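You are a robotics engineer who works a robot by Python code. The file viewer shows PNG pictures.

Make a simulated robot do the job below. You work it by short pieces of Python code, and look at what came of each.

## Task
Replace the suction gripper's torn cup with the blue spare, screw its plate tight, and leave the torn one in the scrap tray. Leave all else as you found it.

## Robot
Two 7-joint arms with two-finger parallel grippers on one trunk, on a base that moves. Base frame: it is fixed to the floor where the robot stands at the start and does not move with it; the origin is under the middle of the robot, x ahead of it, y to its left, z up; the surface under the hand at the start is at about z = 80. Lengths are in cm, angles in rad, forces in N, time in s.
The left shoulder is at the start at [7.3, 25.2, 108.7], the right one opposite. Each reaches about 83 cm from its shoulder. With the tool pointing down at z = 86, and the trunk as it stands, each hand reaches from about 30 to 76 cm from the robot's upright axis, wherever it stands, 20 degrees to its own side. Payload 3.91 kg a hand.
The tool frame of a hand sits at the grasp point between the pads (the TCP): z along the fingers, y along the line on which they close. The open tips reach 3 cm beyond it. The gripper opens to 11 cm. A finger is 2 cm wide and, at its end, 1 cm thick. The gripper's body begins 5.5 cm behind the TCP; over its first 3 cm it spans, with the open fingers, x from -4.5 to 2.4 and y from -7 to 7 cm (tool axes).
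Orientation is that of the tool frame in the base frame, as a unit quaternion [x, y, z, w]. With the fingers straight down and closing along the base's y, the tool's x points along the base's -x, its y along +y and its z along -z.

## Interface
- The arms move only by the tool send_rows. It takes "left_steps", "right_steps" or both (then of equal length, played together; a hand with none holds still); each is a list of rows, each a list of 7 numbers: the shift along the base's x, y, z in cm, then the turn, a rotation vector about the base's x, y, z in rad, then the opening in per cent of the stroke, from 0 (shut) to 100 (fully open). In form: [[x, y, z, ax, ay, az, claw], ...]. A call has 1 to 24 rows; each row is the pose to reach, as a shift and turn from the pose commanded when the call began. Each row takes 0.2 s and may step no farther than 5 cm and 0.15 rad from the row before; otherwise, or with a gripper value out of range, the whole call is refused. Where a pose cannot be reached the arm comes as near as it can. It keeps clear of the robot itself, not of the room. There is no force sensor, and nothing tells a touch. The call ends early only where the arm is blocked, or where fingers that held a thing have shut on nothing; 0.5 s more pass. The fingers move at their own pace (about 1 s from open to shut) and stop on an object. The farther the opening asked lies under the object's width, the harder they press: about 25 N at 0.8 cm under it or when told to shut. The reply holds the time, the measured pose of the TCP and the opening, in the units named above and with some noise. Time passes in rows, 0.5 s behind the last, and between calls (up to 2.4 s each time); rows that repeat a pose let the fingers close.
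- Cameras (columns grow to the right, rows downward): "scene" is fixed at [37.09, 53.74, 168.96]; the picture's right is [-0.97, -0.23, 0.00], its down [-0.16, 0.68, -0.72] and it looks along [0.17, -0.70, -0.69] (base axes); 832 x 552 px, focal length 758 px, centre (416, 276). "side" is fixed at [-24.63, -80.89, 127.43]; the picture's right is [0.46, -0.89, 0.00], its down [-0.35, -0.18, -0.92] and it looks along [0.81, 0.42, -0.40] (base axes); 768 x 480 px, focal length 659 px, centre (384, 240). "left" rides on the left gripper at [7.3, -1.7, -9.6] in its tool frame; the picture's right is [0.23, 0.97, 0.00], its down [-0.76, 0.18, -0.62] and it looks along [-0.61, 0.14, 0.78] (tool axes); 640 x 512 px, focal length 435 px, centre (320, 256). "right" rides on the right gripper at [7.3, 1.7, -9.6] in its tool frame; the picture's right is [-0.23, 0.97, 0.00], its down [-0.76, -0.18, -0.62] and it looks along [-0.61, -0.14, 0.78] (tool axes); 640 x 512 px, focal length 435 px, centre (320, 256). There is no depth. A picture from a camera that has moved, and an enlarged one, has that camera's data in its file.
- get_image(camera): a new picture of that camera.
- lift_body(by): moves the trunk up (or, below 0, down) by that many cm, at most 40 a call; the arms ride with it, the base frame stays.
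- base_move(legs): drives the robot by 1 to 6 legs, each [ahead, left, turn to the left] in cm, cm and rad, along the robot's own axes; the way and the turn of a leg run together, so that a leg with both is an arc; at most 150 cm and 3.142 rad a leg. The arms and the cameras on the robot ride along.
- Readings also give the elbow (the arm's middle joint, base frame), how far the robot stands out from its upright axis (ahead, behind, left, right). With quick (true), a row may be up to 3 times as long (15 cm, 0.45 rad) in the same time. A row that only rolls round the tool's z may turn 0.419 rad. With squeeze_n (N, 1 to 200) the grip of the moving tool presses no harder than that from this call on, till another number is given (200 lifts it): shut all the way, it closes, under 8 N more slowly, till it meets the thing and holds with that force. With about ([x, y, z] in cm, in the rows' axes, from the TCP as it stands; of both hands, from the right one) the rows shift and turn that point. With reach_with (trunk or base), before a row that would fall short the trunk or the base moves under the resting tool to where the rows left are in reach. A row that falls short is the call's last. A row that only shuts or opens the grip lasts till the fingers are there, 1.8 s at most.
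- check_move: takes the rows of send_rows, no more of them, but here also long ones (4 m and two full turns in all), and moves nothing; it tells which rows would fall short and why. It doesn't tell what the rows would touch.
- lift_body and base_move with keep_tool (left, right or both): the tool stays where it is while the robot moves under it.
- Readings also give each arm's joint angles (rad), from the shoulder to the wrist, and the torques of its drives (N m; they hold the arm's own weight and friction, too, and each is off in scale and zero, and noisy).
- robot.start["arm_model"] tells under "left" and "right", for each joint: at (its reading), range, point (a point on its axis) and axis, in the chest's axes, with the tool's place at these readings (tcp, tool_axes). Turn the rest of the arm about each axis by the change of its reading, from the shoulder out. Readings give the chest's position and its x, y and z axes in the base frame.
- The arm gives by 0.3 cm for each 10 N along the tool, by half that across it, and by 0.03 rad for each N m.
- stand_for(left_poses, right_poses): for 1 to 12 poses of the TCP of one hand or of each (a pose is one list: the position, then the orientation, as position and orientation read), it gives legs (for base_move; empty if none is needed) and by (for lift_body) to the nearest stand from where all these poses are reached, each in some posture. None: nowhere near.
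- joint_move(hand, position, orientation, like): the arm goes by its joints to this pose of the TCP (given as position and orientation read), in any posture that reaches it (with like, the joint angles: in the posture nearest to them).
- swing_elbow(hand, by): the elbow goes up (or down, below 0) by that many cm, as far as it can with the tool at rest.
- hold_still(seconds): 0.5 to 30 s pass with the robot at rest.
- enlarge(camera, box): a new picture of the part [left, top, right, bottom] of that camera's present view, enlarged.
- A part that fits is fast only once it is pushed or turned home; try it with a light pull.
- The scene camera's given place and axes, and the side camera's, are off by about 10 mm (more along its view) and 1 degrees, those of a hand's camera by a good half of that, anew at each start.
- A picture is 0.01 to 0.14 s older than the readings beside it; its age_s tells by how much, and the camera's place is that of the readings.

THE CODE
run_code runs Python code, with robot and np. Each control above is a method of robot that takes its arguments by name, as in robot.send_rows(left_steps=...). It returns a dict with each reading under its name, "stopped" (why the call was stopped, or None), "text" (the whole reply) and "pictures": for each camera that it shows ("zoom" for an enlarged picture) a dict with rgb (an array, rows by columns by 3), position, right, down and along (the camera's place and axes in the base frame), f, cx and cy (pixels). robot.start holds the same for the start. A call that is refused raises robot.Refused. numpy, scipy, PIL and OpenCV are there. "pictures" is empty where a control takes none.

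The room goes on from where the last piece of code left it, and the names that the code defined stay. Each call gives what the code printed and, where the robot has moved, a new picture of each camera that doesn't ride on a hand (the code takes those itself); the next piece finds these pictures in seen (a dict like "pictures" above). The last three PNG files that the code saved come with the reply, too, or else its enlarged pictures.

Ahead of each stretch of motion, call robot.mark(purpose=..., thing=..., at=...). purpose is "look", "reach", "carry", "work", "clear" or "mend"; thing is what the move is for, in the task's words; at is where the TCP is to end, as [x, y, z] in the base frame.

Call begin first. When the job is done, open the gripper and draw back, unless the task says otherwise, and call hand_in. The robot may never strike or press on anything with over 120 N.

Request:
begin()

```text
The code runs in /workdir/runs/start0.
time_s: 0.0
left_position: [42.35, 38.4, 104.4]
left_orientation: [0.0, 1.0, 0.0, 0.0]
left_gripper_width: 11.01
left_joint angles: [0.251, 2.124, 0.429, 1.979, 2.094, -1.449, 0.576]
left_joint torques: [10.27, 11.71, 6.3, -1.99, 0.0, -0.05, -0.04]
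left_elbow: [15.07, 53.15, 125.84]
right_position: [39.01, -33.22, 108.52]
right_orientation: [0.0, 1.0, 0.0, 0.0]
right_gripper_width: 11.0
right_joint angles: [0.342, 2.208, 0.499, 2.077, 2.232, -1.47, 0.698]
right_joint torques: [8.64, 8.91, 6.25, -4.44, 0.04, -0.07, 0.0]
right_elbow: [13.87, -50.98, 128.59]
trunk travel left (down, up): [-35.1, 16.3]
robot x, y, heading: [-0.16, -0.21, -0.001]
stands out: [47.4, 30.6, 60.9, 59.2]
chest position: [5.6, -0.03, 109.64]
chest axes: [[0.8601, 0.0, -0.5102], [0.0, 1.0, 0.0], [0.5102, 0.0, 0.8601]]
at 0 s; pictures: scene, side
```

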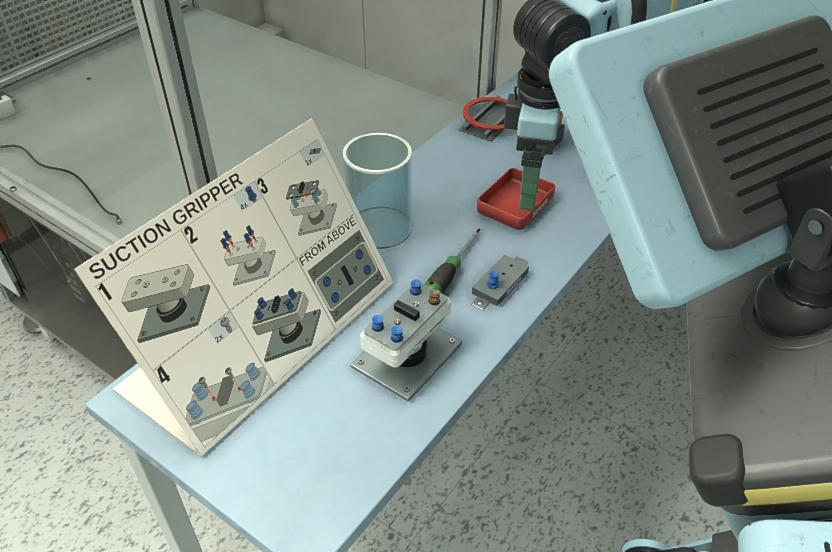

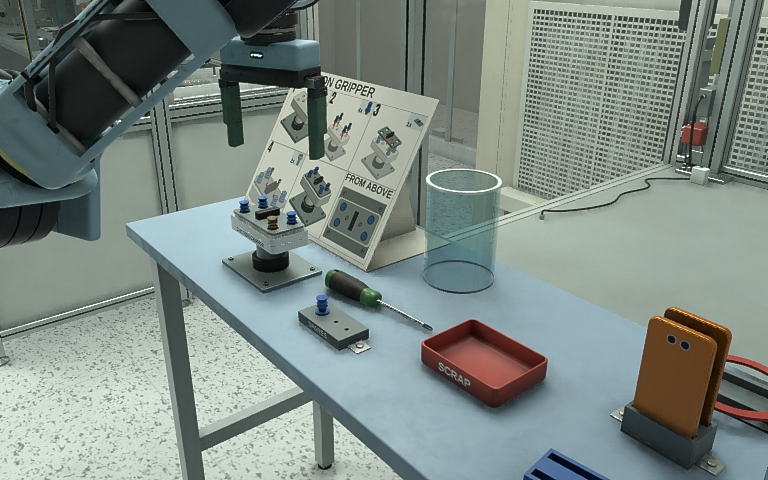

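```python
from PIL import Image
def save(p,name):
    Image.fromarray(p['rgb']).save(name)
r=robot.enlarge(camera='scene',box=[60,110,400,460]); save(r['pictures']['zoom'],'a.png'); print(r['text'])
r=robot.enlarge(camera='scene',box=[335,260,485,410]); save(r['pictures']['zoom'],'b.png')
r=robot.enlarge(camera='side',box=[210,180,340,300]); save(r['pictures']['zoom'],'c.png')
print(robot.start.keys()); print(robot.start['arm_model'])
```

```text
1.58 times; it has an f, cx and cy of its own
dict_keys(['stopped', 'text', 'time_s', 'left_position', 'left_orientation', 'left_gripper_width', 'left_joint angles', 'left_joint torques', 'left_elbow', 'right_position', 'right_orientation', 'right_gripper_width', 'right_joint angles', 'right_joint torques', 'right_elbow', 'trunk travel left (down, up)', 'robot x, y, heading', 'stands out', 'chest position', 'chest axes', 'pictures', 'arm_model'])
{'left': {'at': [0.25185, 2.12372, 0.429, 1.97938, 2.0944, -1.44793, 0.57509], 'range': [[-1.15192, 2.96706], [-0.40143, 2.56563], [-2.56563, 2.56563], [0.03491, 2.51327], [-2.86234, 2.86234], [-2.00713, 2.00713], [-3.00197, 3.00197]], 'point': [[2.0, 18.2, 0.0], [2.0, 25.2, 0.0], [0.69, 33.7, 5.08], [0.02, 52.86, 18.64], [8.27, 49.65, 23.87], [24.54, 38.4, 30.56], [27.35, 38.4, 25.83]], 'axis': [[0.0, -1.0, 0.0], [0.9684, 0.0, 0.2492], [0.1309, -0.851, -0.5087], [0.5957, 0.4776, -0.6458], [-0.7793, 0.5385, -0.3205], [-0.4665, -0.84, -0.2772], [-0.5108, -0.0001, 0.8597]], 'slides': [False, False, False, False, False, False, False], 'tcp': [34.25, 38.4, 14.23], 'tool_axes': [[-0.8597, -0.0015, -0.5108], [-0.0013, 1.0, -0.0007], [0.5108, 0.0001, -0.8597]]}, 'right': {'at': [0.34208, 2.20749, 0.49969, 2.07712, 2.23245, -1.47027, 0.69726], 'range': [[-1.15192, 2.96706], [-0.40143, 2.56563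], [-2.56563, 2.56563], [0.03491, 2.51327], [-2.86234, 2.86234], [-2.00713, 2.00713], [-3.00197, 3.00197]], 'point': [[2.0, -18.2, 0.0], [2.0, -25.2, 0.0], [0.01, -33.23, 5.59], [-2.54, -51.11, 20.61], [4.9, -46.52, 26.02], [19.66, -33.17, 32.35], [22.47, -33.17, 27.63]], 'axis': [[0.0, -1.0, 0.0], [-0.9421, 0.0, -0.3355], [-0.1994, -0.8041, 0.56], [-0.6881, 0.5218, 0.5042], [0.7068, 0.6391, 0.3033], [0.5522, -0.7664, 0.3282], [0.5109, 0.0, -0.8596]], 'slides': [False, False, False, False, False, False, False], 'tcp': [29.37, -33.17, 16.02], 'tool_axes': [[-0.8596, -0.0002, -0.5109], [-0.0002, 1.0, -0.0001], [0.5109, 0.0, -0.8596]]}}
at 0 s; pictures: a.png, b.png, c.png
```

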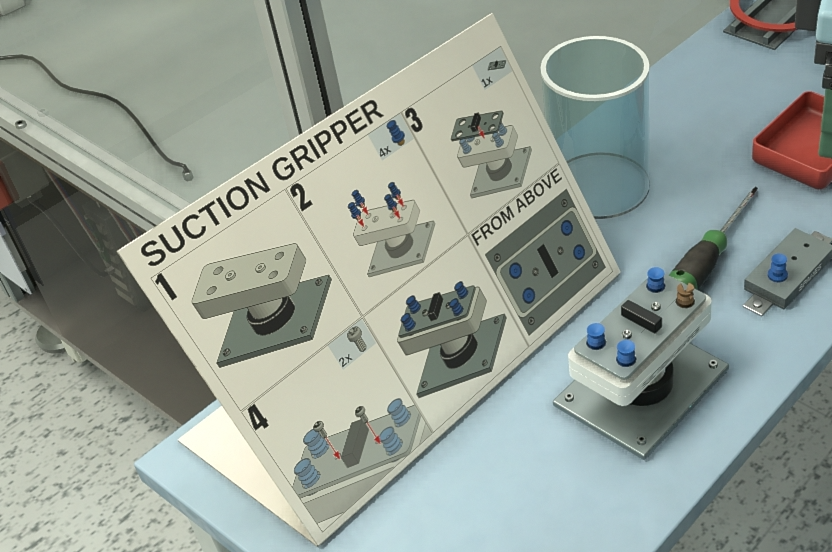

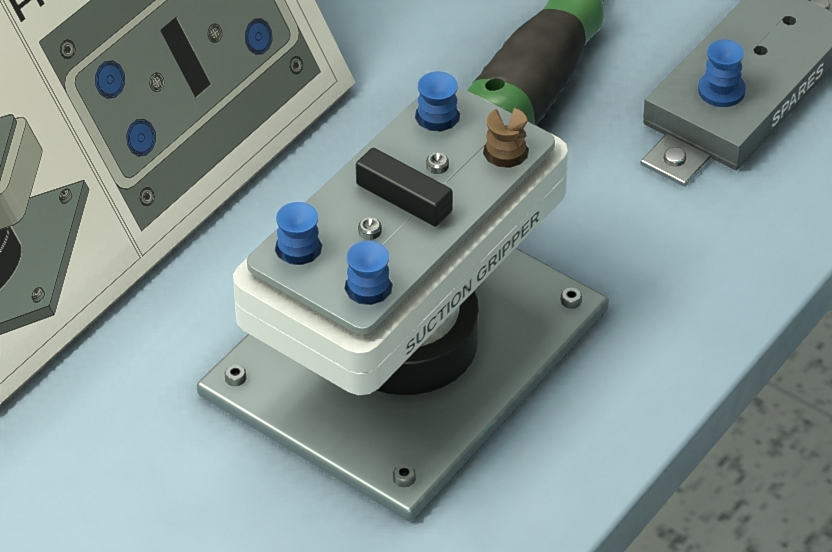

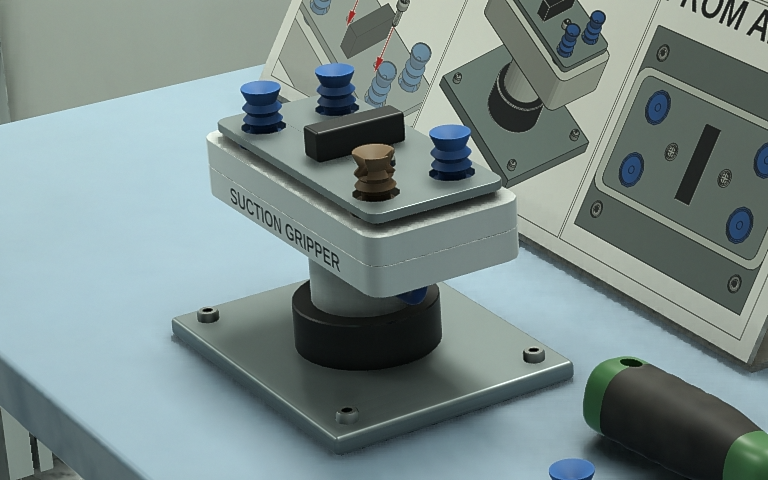

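```python
def zoom(cam,box,name):
    r=robot.enlarge(camera=cam,box=box); p=r['pictures']['zoom']; save(p,name); return p
z1=zoom('scene',[150,300,300,450],'a.png')
z2=zoom('scene',[200,140,360,300],'b.png')
z3=zoom('scene',[420,215,550,320],'c.png')
```

```text
at 0 s; pictures: a.png, b.png, c.png
```

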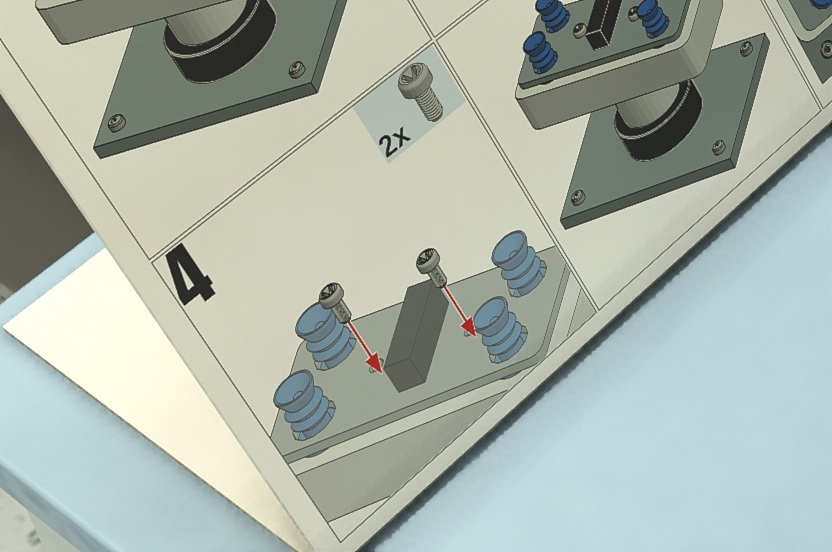

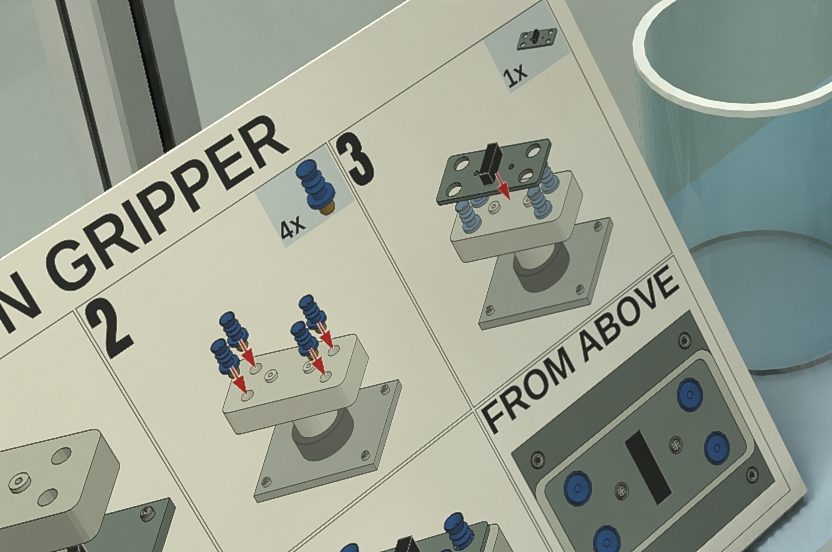

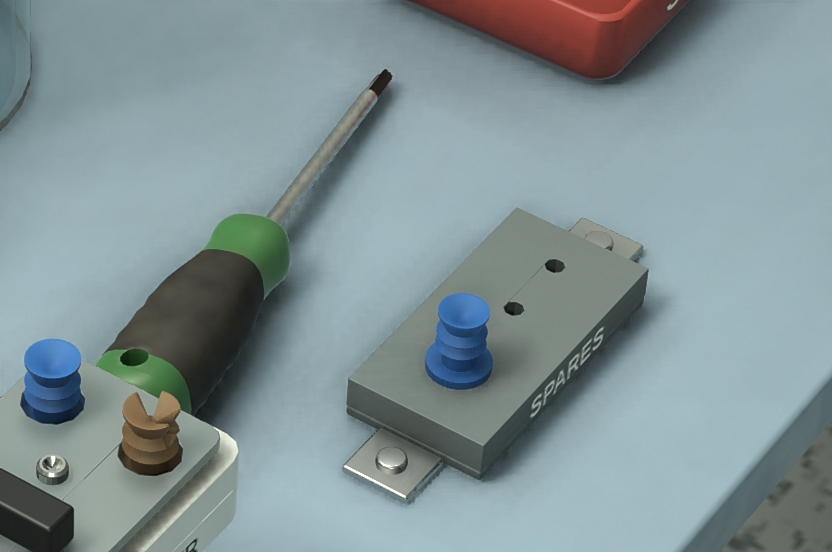

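```python
z4=zoom('side',[290,255,450,365],'a.png')
pl=robot.get_image(camera='left')['pictures']['left']; save(pl,'b.png')
pr=robot.get_image(camera='right')['pictures']['right']; save(pr,'c.png')
for p in (pl,pr,z4): print({k:v for k,v in p.items() if k!='rgb'})
```

```text
{'position': array([ 35.  ,  36.93, 114.12]), 'right': array([-2.287e-01,  9.735e-01,  8.000e-04]), 'down': array([0.7605, 0.1781, 0.6244]), 'along': array([ 0.6077,  0.1434, -0.7812]), 'f': 435.2, 'cx': 320.0, 'cy': 256.0, 'age_s': 0.035}
{'position': array([ 31.8 , -31.46, 118.09]), 'right': array([0.2272, 0.9739, 0.0012]), 'down': array([ 0.7607, -0.1781,  0.6243]), 'along': array([ 0.6081, -0.141 , -0.7812]), 'f': 435.2, 'cx': 320.0, 'cy': 256.0, 'age_s': 0.039}
{'position': array([-24.63, -80.89, 127.43]), 'right': array([ 0.4591, -0.8884,  0.    ]), 'down': array([-0.3536, -0.1827, -0.9174]), 'along': array([ 0.815 ,  0.4212, -0.398 ]), 'f': 2877.4, 'cx': 445.1, 'cy': -65.5, 'age_s': 0.114}
at 0 s; pictures: a.png, b.png, c.png
```

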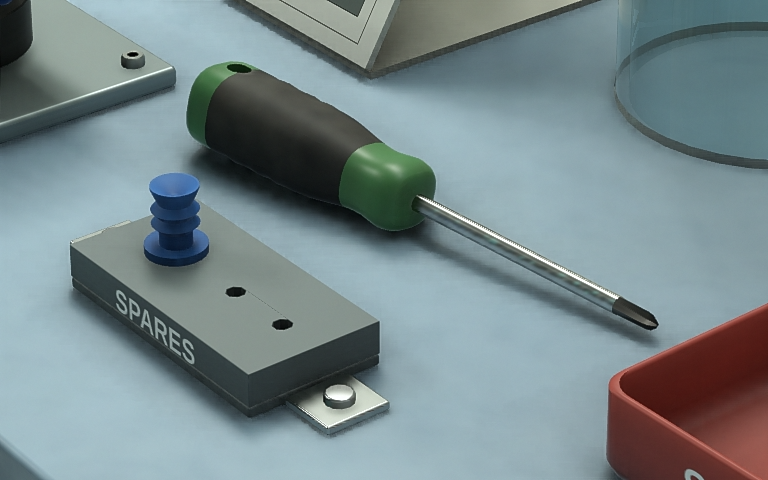

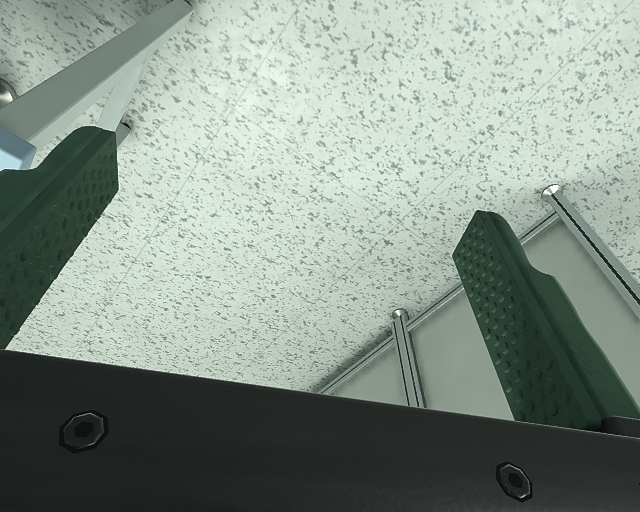

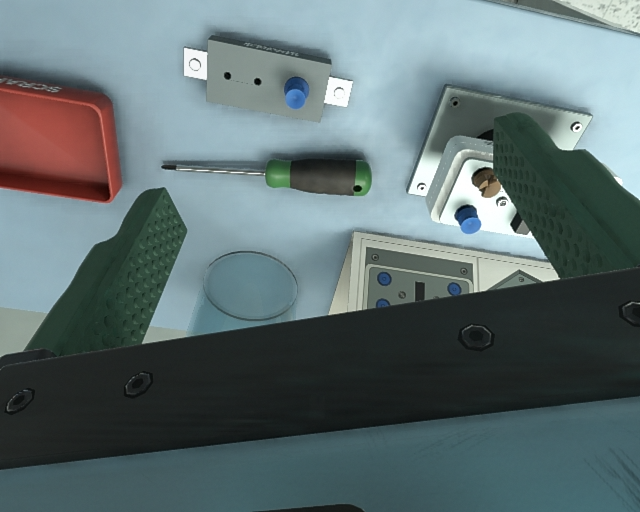

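```python
zr1=zoom('right',[160,20,380,196],'a.png')
zr2=zoom('right',[400,70,620,246],'b.png')
zr3=zoom('right',[150,120,270,216],'c.png')
for p in (zr1,zr2,zr3): print({k:v for k,v in p.items() if k!='rgb'}, p['rgb'].shape)
```

```text
{'position': array([ 31.8 , -31.46, 118.09]), 'right': array([0.2272, 0.9739, 0.0012]), 'down': array([ 0.7607, -0.1781,  0.6243]), 'along': array([ 0.6081, -0.141 , -0.7812]), 'f': 1266.1, 'cx': 465.5, 'cy': 686.5, 'age_s': 0.039} (512, 640, 3)
{'position': array([ 31.8 , -31.46, 118.09]), 'right': array([0.2272, 0.9739, 0.0012]), 'down': array([ 0.7607, -0.1781,  0.6243]), 'along': array([ 0.6081, -0.141 , -0.7812]), 'f': 1266.1, 'cx': -232.7, 'cy': 541.1, 'age_s': 0.039} (512, 640, 3)
{'position': array([ 31.8 , -31.46, 118.09]), 'right': array([0.2272, 0.9739, 0.0012]), 'down': array([ 0.7607, -0.1781,  0.6243]), 'along': array([ 0.6081, -0.141 , -0.7812]), 'f': 2321.1, 'cx': 906.7, 'cy': 725.3, 'age_s': 0.039} (512, 640, 3)
at 0 s; pictures: a.png, b.png, c.png
```

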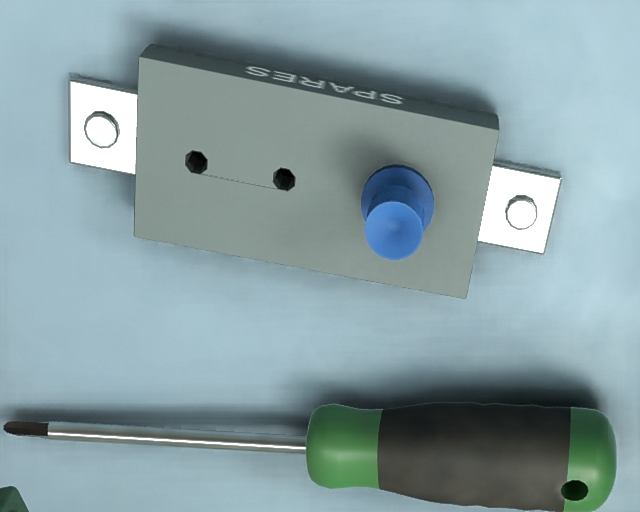

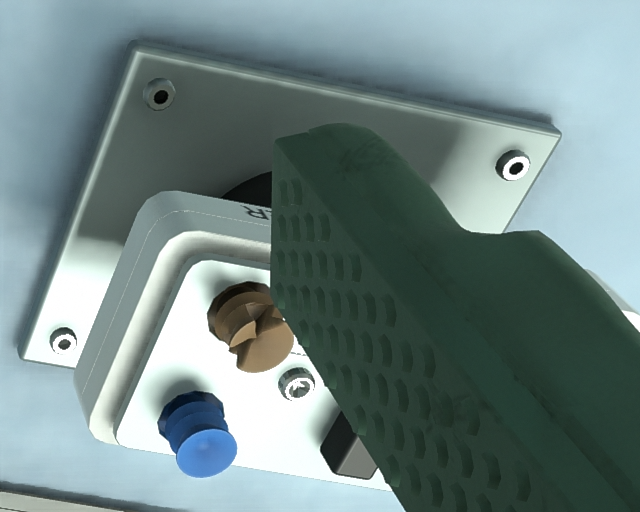

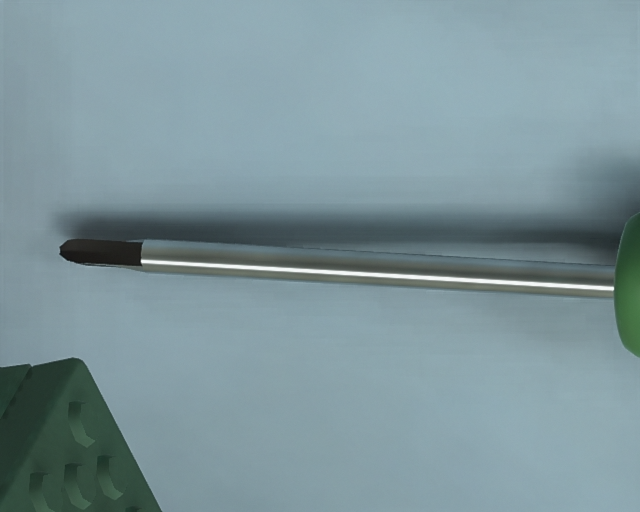

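```python
zs_g=robot.enlarge(camera='scene',box=[335,260,485,410])['pictures']['zoom']
zd_g=robot.enlarge(camera='side',box=[210,180,340,300])['pictures']['zoom']
def ray(p,u,v):
    d=p['along']+p['right']*(u-p['cx'])/p['f']+p['down']*(v-p['cy'])/p['f']
    return np.array(p['position'],float),d/np.linalg.norm(d)
def tri(obs):
    A=np.zeros((3,3));b=np.zeros(3);rs=[]
    for p,u,v in obs:
        o,d=ray(p,u,v);M=np.eye(3)-np.outer(d,d);A+=M;b+=M@o;rs.append((o,M))
    x=np.linalg.solve(A,b)
    return x,[round(float(np.linalg.norm(M@(x-o))),2) for o,M in rs]
def onz(p,u,v,z):
    o,d=ray(p,u,v);return o+d*(z-o[2])/d[2]
def proj(p,x):
    d=np.array(x,float)-p['position'];z=d@p['along']
    return np.array([p['cx']+p['f']*(d@p['right'])/z,p['cy']+p['f']*(d@p['down'])/z])
np.set_printoptions(precision=3,suppress=True,linewidth=150)
F={
'hole1':[(z3,514,309),(z4,236,291.5),(zr1,284,179.5)],
'hole2':[(z3,554.5,266),(z4,283,324),(zr1,196,162)],
'spare_top':[(z3,463.5,311),(z4,174.5,183),(zr1,394,230)],
'bolt1':[(z3,391,458),(zr1,521,214)],
'bolt2':[(z3,599,239),(z4,339.5,393),(zr1,101,131)],
'tip':[(z3,389,71),(z4,658,325),(zr1,4,428)],
'hhole':[(z3,134,356),(z4,239,67),(zr1,574,490)],
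'hc1':[(z3,484,446),(z4,70,245),(zr1,499,129)],
'hc2':[(z3,648,269),(z4,249,375),(zr1,140,57)],
'hc3':[(z3,517,208),(z4,380,321),(zr1,134,236)],
'hc4':[(z3,348,379),(zr1,466,298)],
'cupFR':[(zs_g,437,85),(zd_g,450,132),(zr2,206,453)],
'cupFL':[(zs_g,297,216.5),(zd_g,335,70)],
'cupNL':[(zs_g,368,256),(zd_g,260.5,87.5)],
'screwR':[(zs_g,437,160),(zr2,297,386)],
'bNR':[(zs_g,571,294),(zd_g,346.5,411),(zr2,161,96)],
'bNL':[(zs_g,404,473),(zd_g,208,311),(zr2,514,166)],
'bFR':[(zd_g,534,350.5),(zr2,63,343)],
}
for k,o in F.items(): print(k,*tri(o))
```

```text
hole1 [ 42.723 -38.903  80.657] [1.12, 0.27, 1.07]
hole2 [ 41.715 -41.201  80.663] [1.15, 0.26, 1.1]
spare_top [ 44.072 -35.871  83.096] [1.1, 0.3, 1.08]
bolt1 [ 45.782 -32.925  78.789] [1.0, 1.0]
bolt2 [ 40.514 -43.858  79.672] [1.18, 0.23, 1.1]
tip [ 48.747 -50.891  79.454] [1.14, 0.31, 1.17]
hhole [ 53.886 -32.432  82.092] [1.01, 0.43, 1.07]
hc1 [ 42.743 -32.59   80.68 ] [1.09, 0.28, 1.04]
hc2 [ 38.749 -41.725  80.695] [1.16, 0.22, 1.07]
hc3 [ 43.321 -43.756  80.59 ] [1.14, 0.26, 1.12]
hc4 [ 47.641 -35.139  79.64 ] [0.99, 0.99]
cupFR [ 54.668 -23.96   89.862] [0.89, 0.44, 0.94]
cupFL [ 58.695 -15.338  90.315] [0.41, 0.41]
cupNL [ 55.53  -13.971  90.342] [0.43, 0.43]
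screwR [ 54.23  -21.46   87.959] [0.85, 0.85]
bNR [ 48.412 -22.709  80.246] [1.03, 0.34, 0.99]
bNL [ 53.124 -11.993  80.22 ] [0.92, 0.37, 0.94]
bFR [ 54.739 -26.766  81.15 ] [0.17, 0.17]
at 0 s; pictures: 014_zoom.png, 015_zoom.png
```

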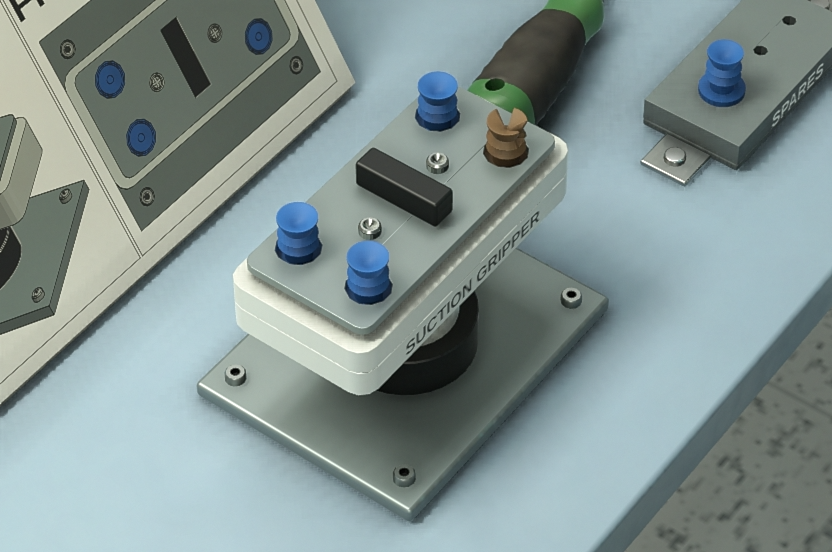

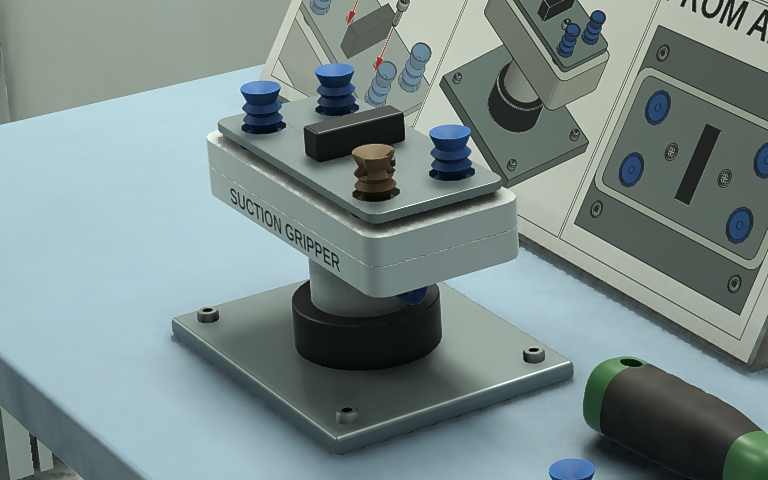

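```python
for i in range(4):
    r=robot.get_image(camera='right'); p=r['pictures']['right']
    print([k for k in r.keys()] if i==0 else '', p['position'],p['right'],p['along'])
print(r['text'])
print([m for m in dir(robot) if not m.startswith('_')])
zf1=zoom('side',[205,60,345,170],'a.png')
zf2=zoom('scene',[480,130,590,230],'b.png')
zf3=zoom('right',[450,160,556,245],'c.png')
```

```text
['stopped', 'text', 'taken', 'pictures'] [ 31.8  -31.46 118.09] [0.227 0.974 0.001] [ 0.608 -0.141 -0.781]
 [ 31.8  -31.46 118.09] [0.227 0.974 0.001] [ 0.608 -0.141 -0.781]
 [ 31.8  -31.46 118.09] [0.227 0.974 0.001] [ 0.608 -0.141 -0.781]
 [ 31.8  -31.46 118.09] [0.227 0.974 0.001] [ 0.608 -0.141 -0.781]
taken
['Refused', 'start']
at 0 s; pictures: a.png, b.png, c.png
```

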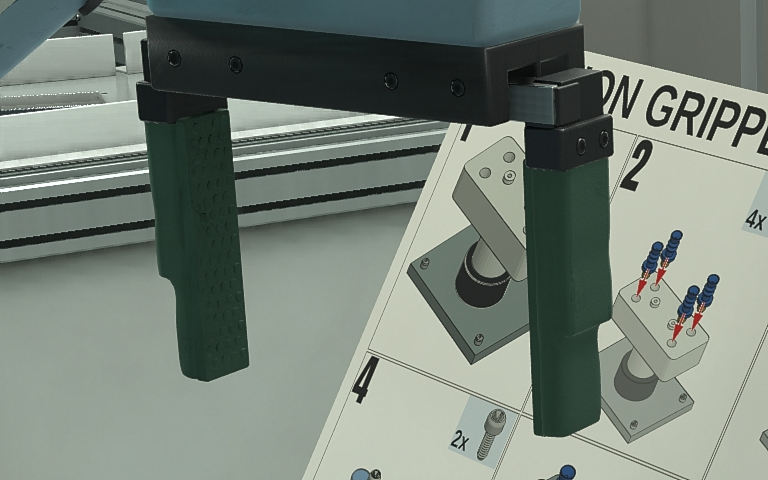

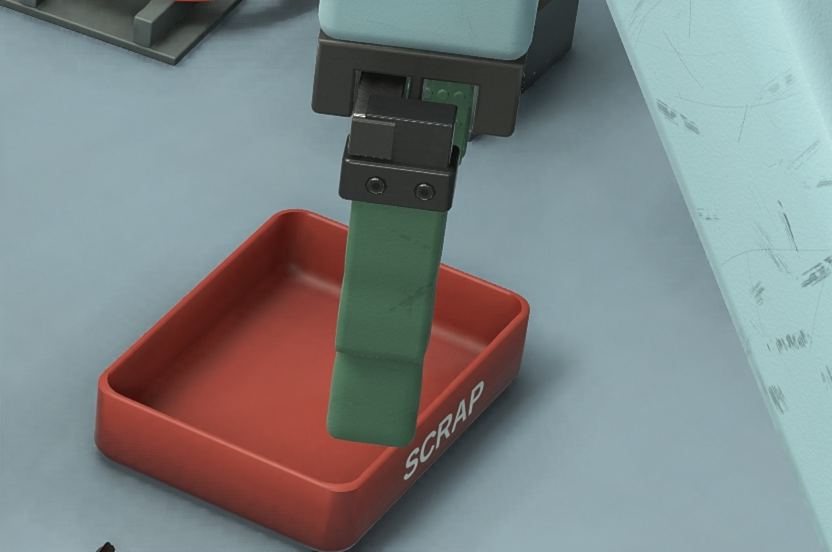

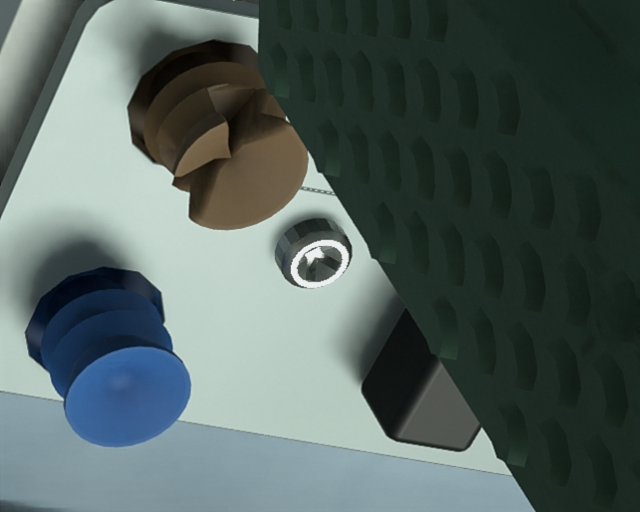

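```python
import cv2
def mosaic(ps,name,cols=2,w=600):
    ims=[cv2.resize(p['rgb'] if isinstance(p,dict) else p,(w,int(w*(p['rgb'] if isinstance(p,dict) else p).shape[0]/(p['rgb'] if isinstance(p,dict) else p).shape[1])),interpolation=cv2.INTER_AREA) for p in ps]
    h=max(i.shape[0] for i in ims); rows=(len(ims)+cols-1)//cols
    M=np.zeros((rows*h,cols*w,3),np.uint8)
    for k,i in enumerate(ims): M[(k//cols)*h:(k//cols)*h+i.shape[0],(k%cols)*w:(k%cols+1)*w]=i
    Image.fromarray(M).save(name)
def Z(cam,box): return robot.enlarge(camera=cam,box=[float(b) for b in box])['pictures']['zoom']
mosaic([Z('right',[490,192,516,213]),Z('scene',[385,295,430,330]),Z('side',[412,315,440,335]),Z('right',[156,155,186,179])],'a.png')
mosaic([Z('scene',[212,312,242,336]),Z('scene',[325,255,370,295]),Z('side',[360,98,380,116]),Z('scene',[465,222,490,242])],'b.png')
mosaic([Z('side',[306,288,338,320]),Z('scene',[236,182,266,210]),Z('side',[255,205,305,240]),Z('scene',[120,255,200,315])],'c.png')
```

```text
at 0 s; pictures: a.png, b.png, c.png
```

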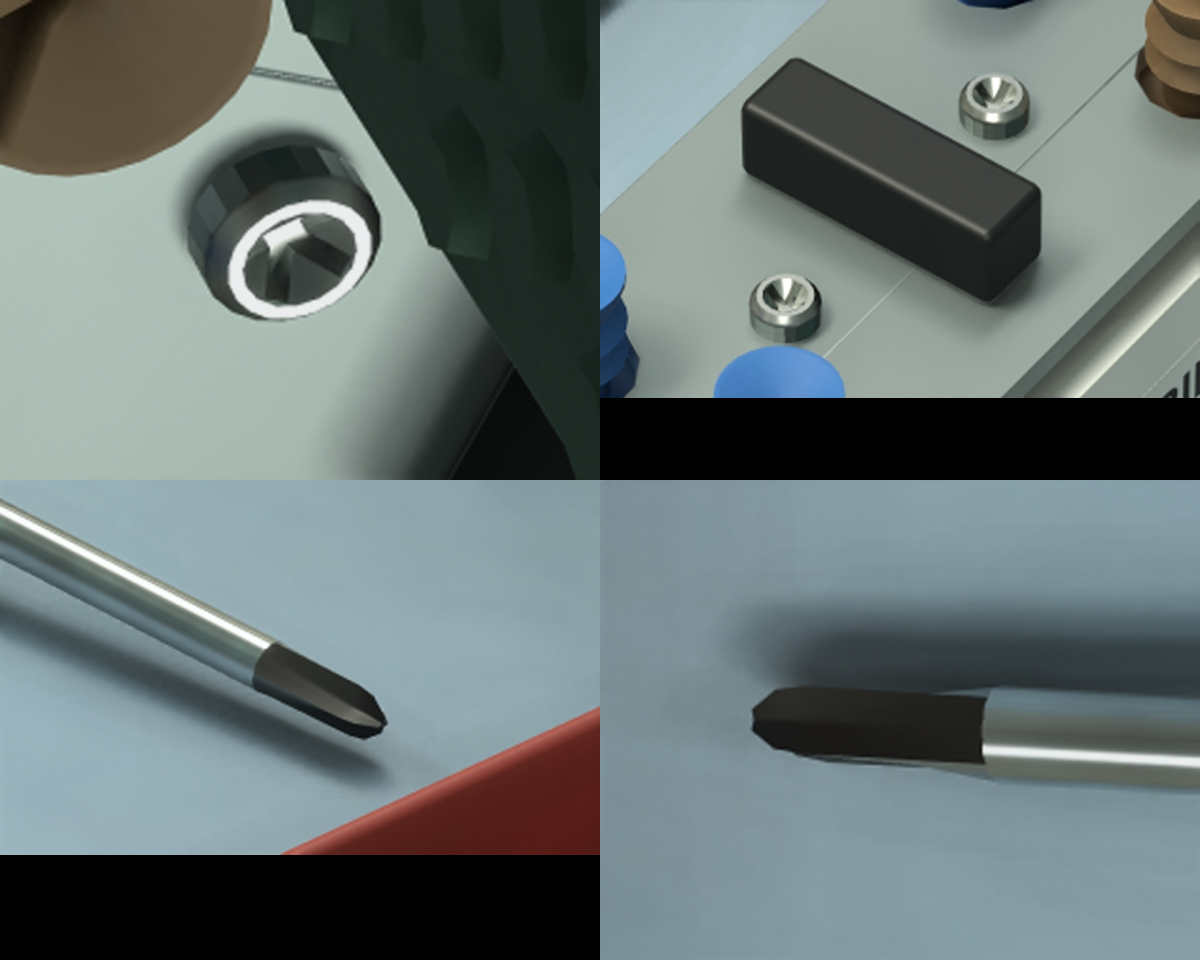

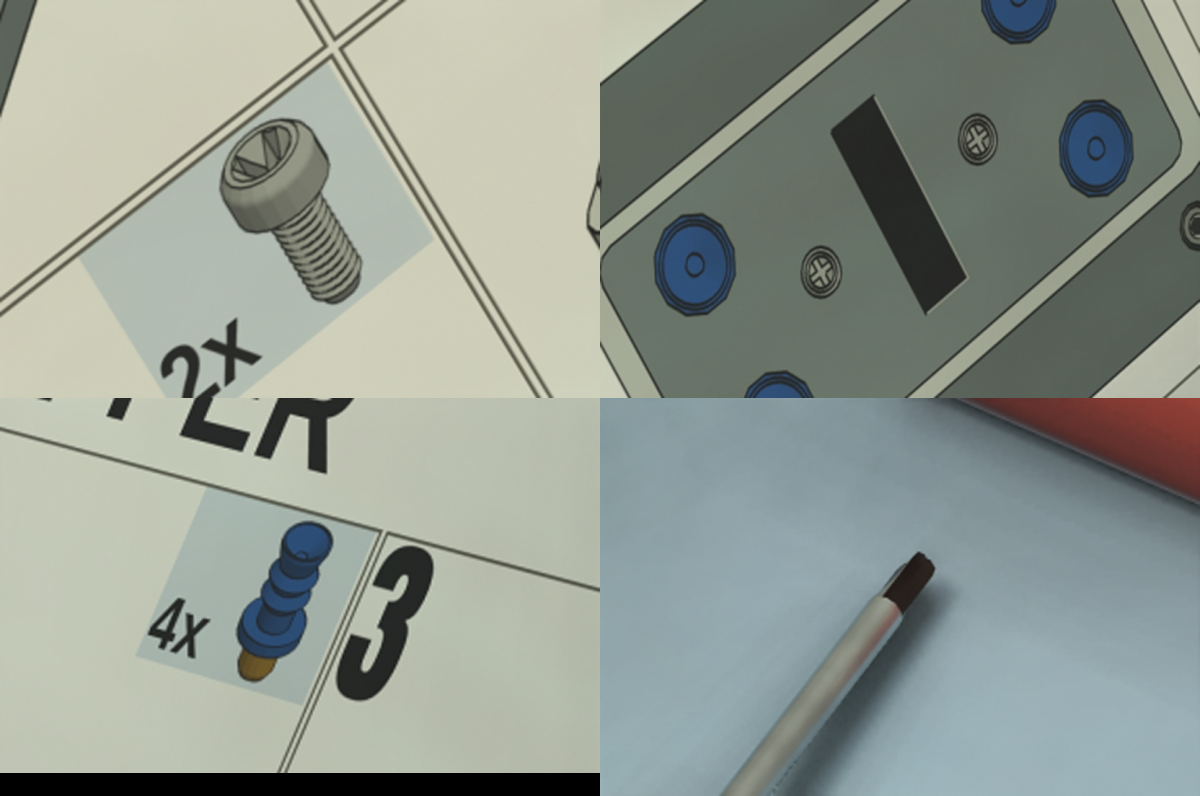

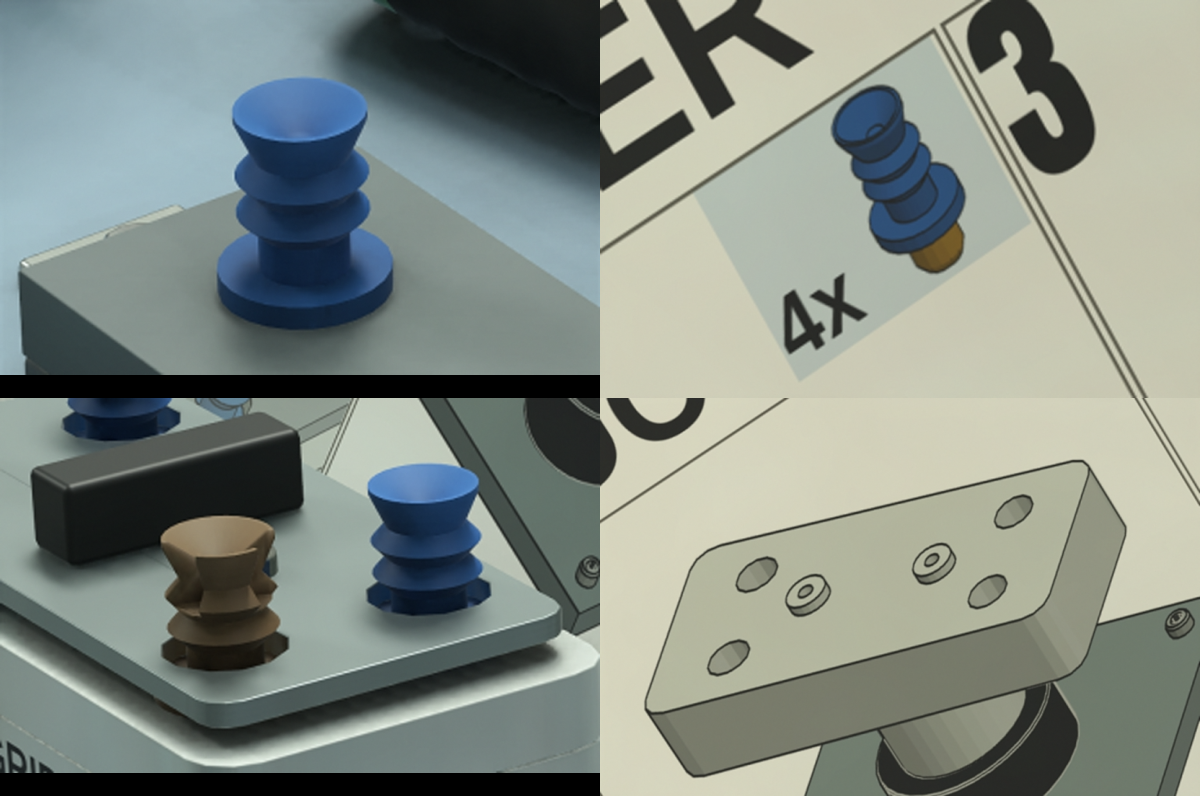

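```python
cr1=Z('right',[120,170,220,250]);cr2=Z('right',[460,100,560,180]);cl1=Z('left',[50,115,150,195]);cl2=Z('left',[430,195,530,275])
mosaic([cr1,cr2,cl1,cl2],'a.png',w=640)
cr3=Z('right',[0,330,160,458]);cr4=Z('right',[450,260,640,412]);cl3=Z('left',[20,380,150,484]);cl4=Z('left',[450,408,580,512])
mosaic([cr3,cr4,cl3,cl4],'b.png',w=640)
cs1=Z('side',[222,128,254,152]);cs2=Z('side',[300,142,334,166]);cs3=Z('scene',[512,192,544,216]);cs4=Z('scene',[516,155,548,176])
mosaic([cs1,cs2,cs3,cs4],'c.png',w=640)
for p in (cs1,cs3): print(p['rgb'].shape)
```

```text
(480, 768, 3)
(552, 832, 3)
at 0 s; pictures: a.png, b.png, c.png
```

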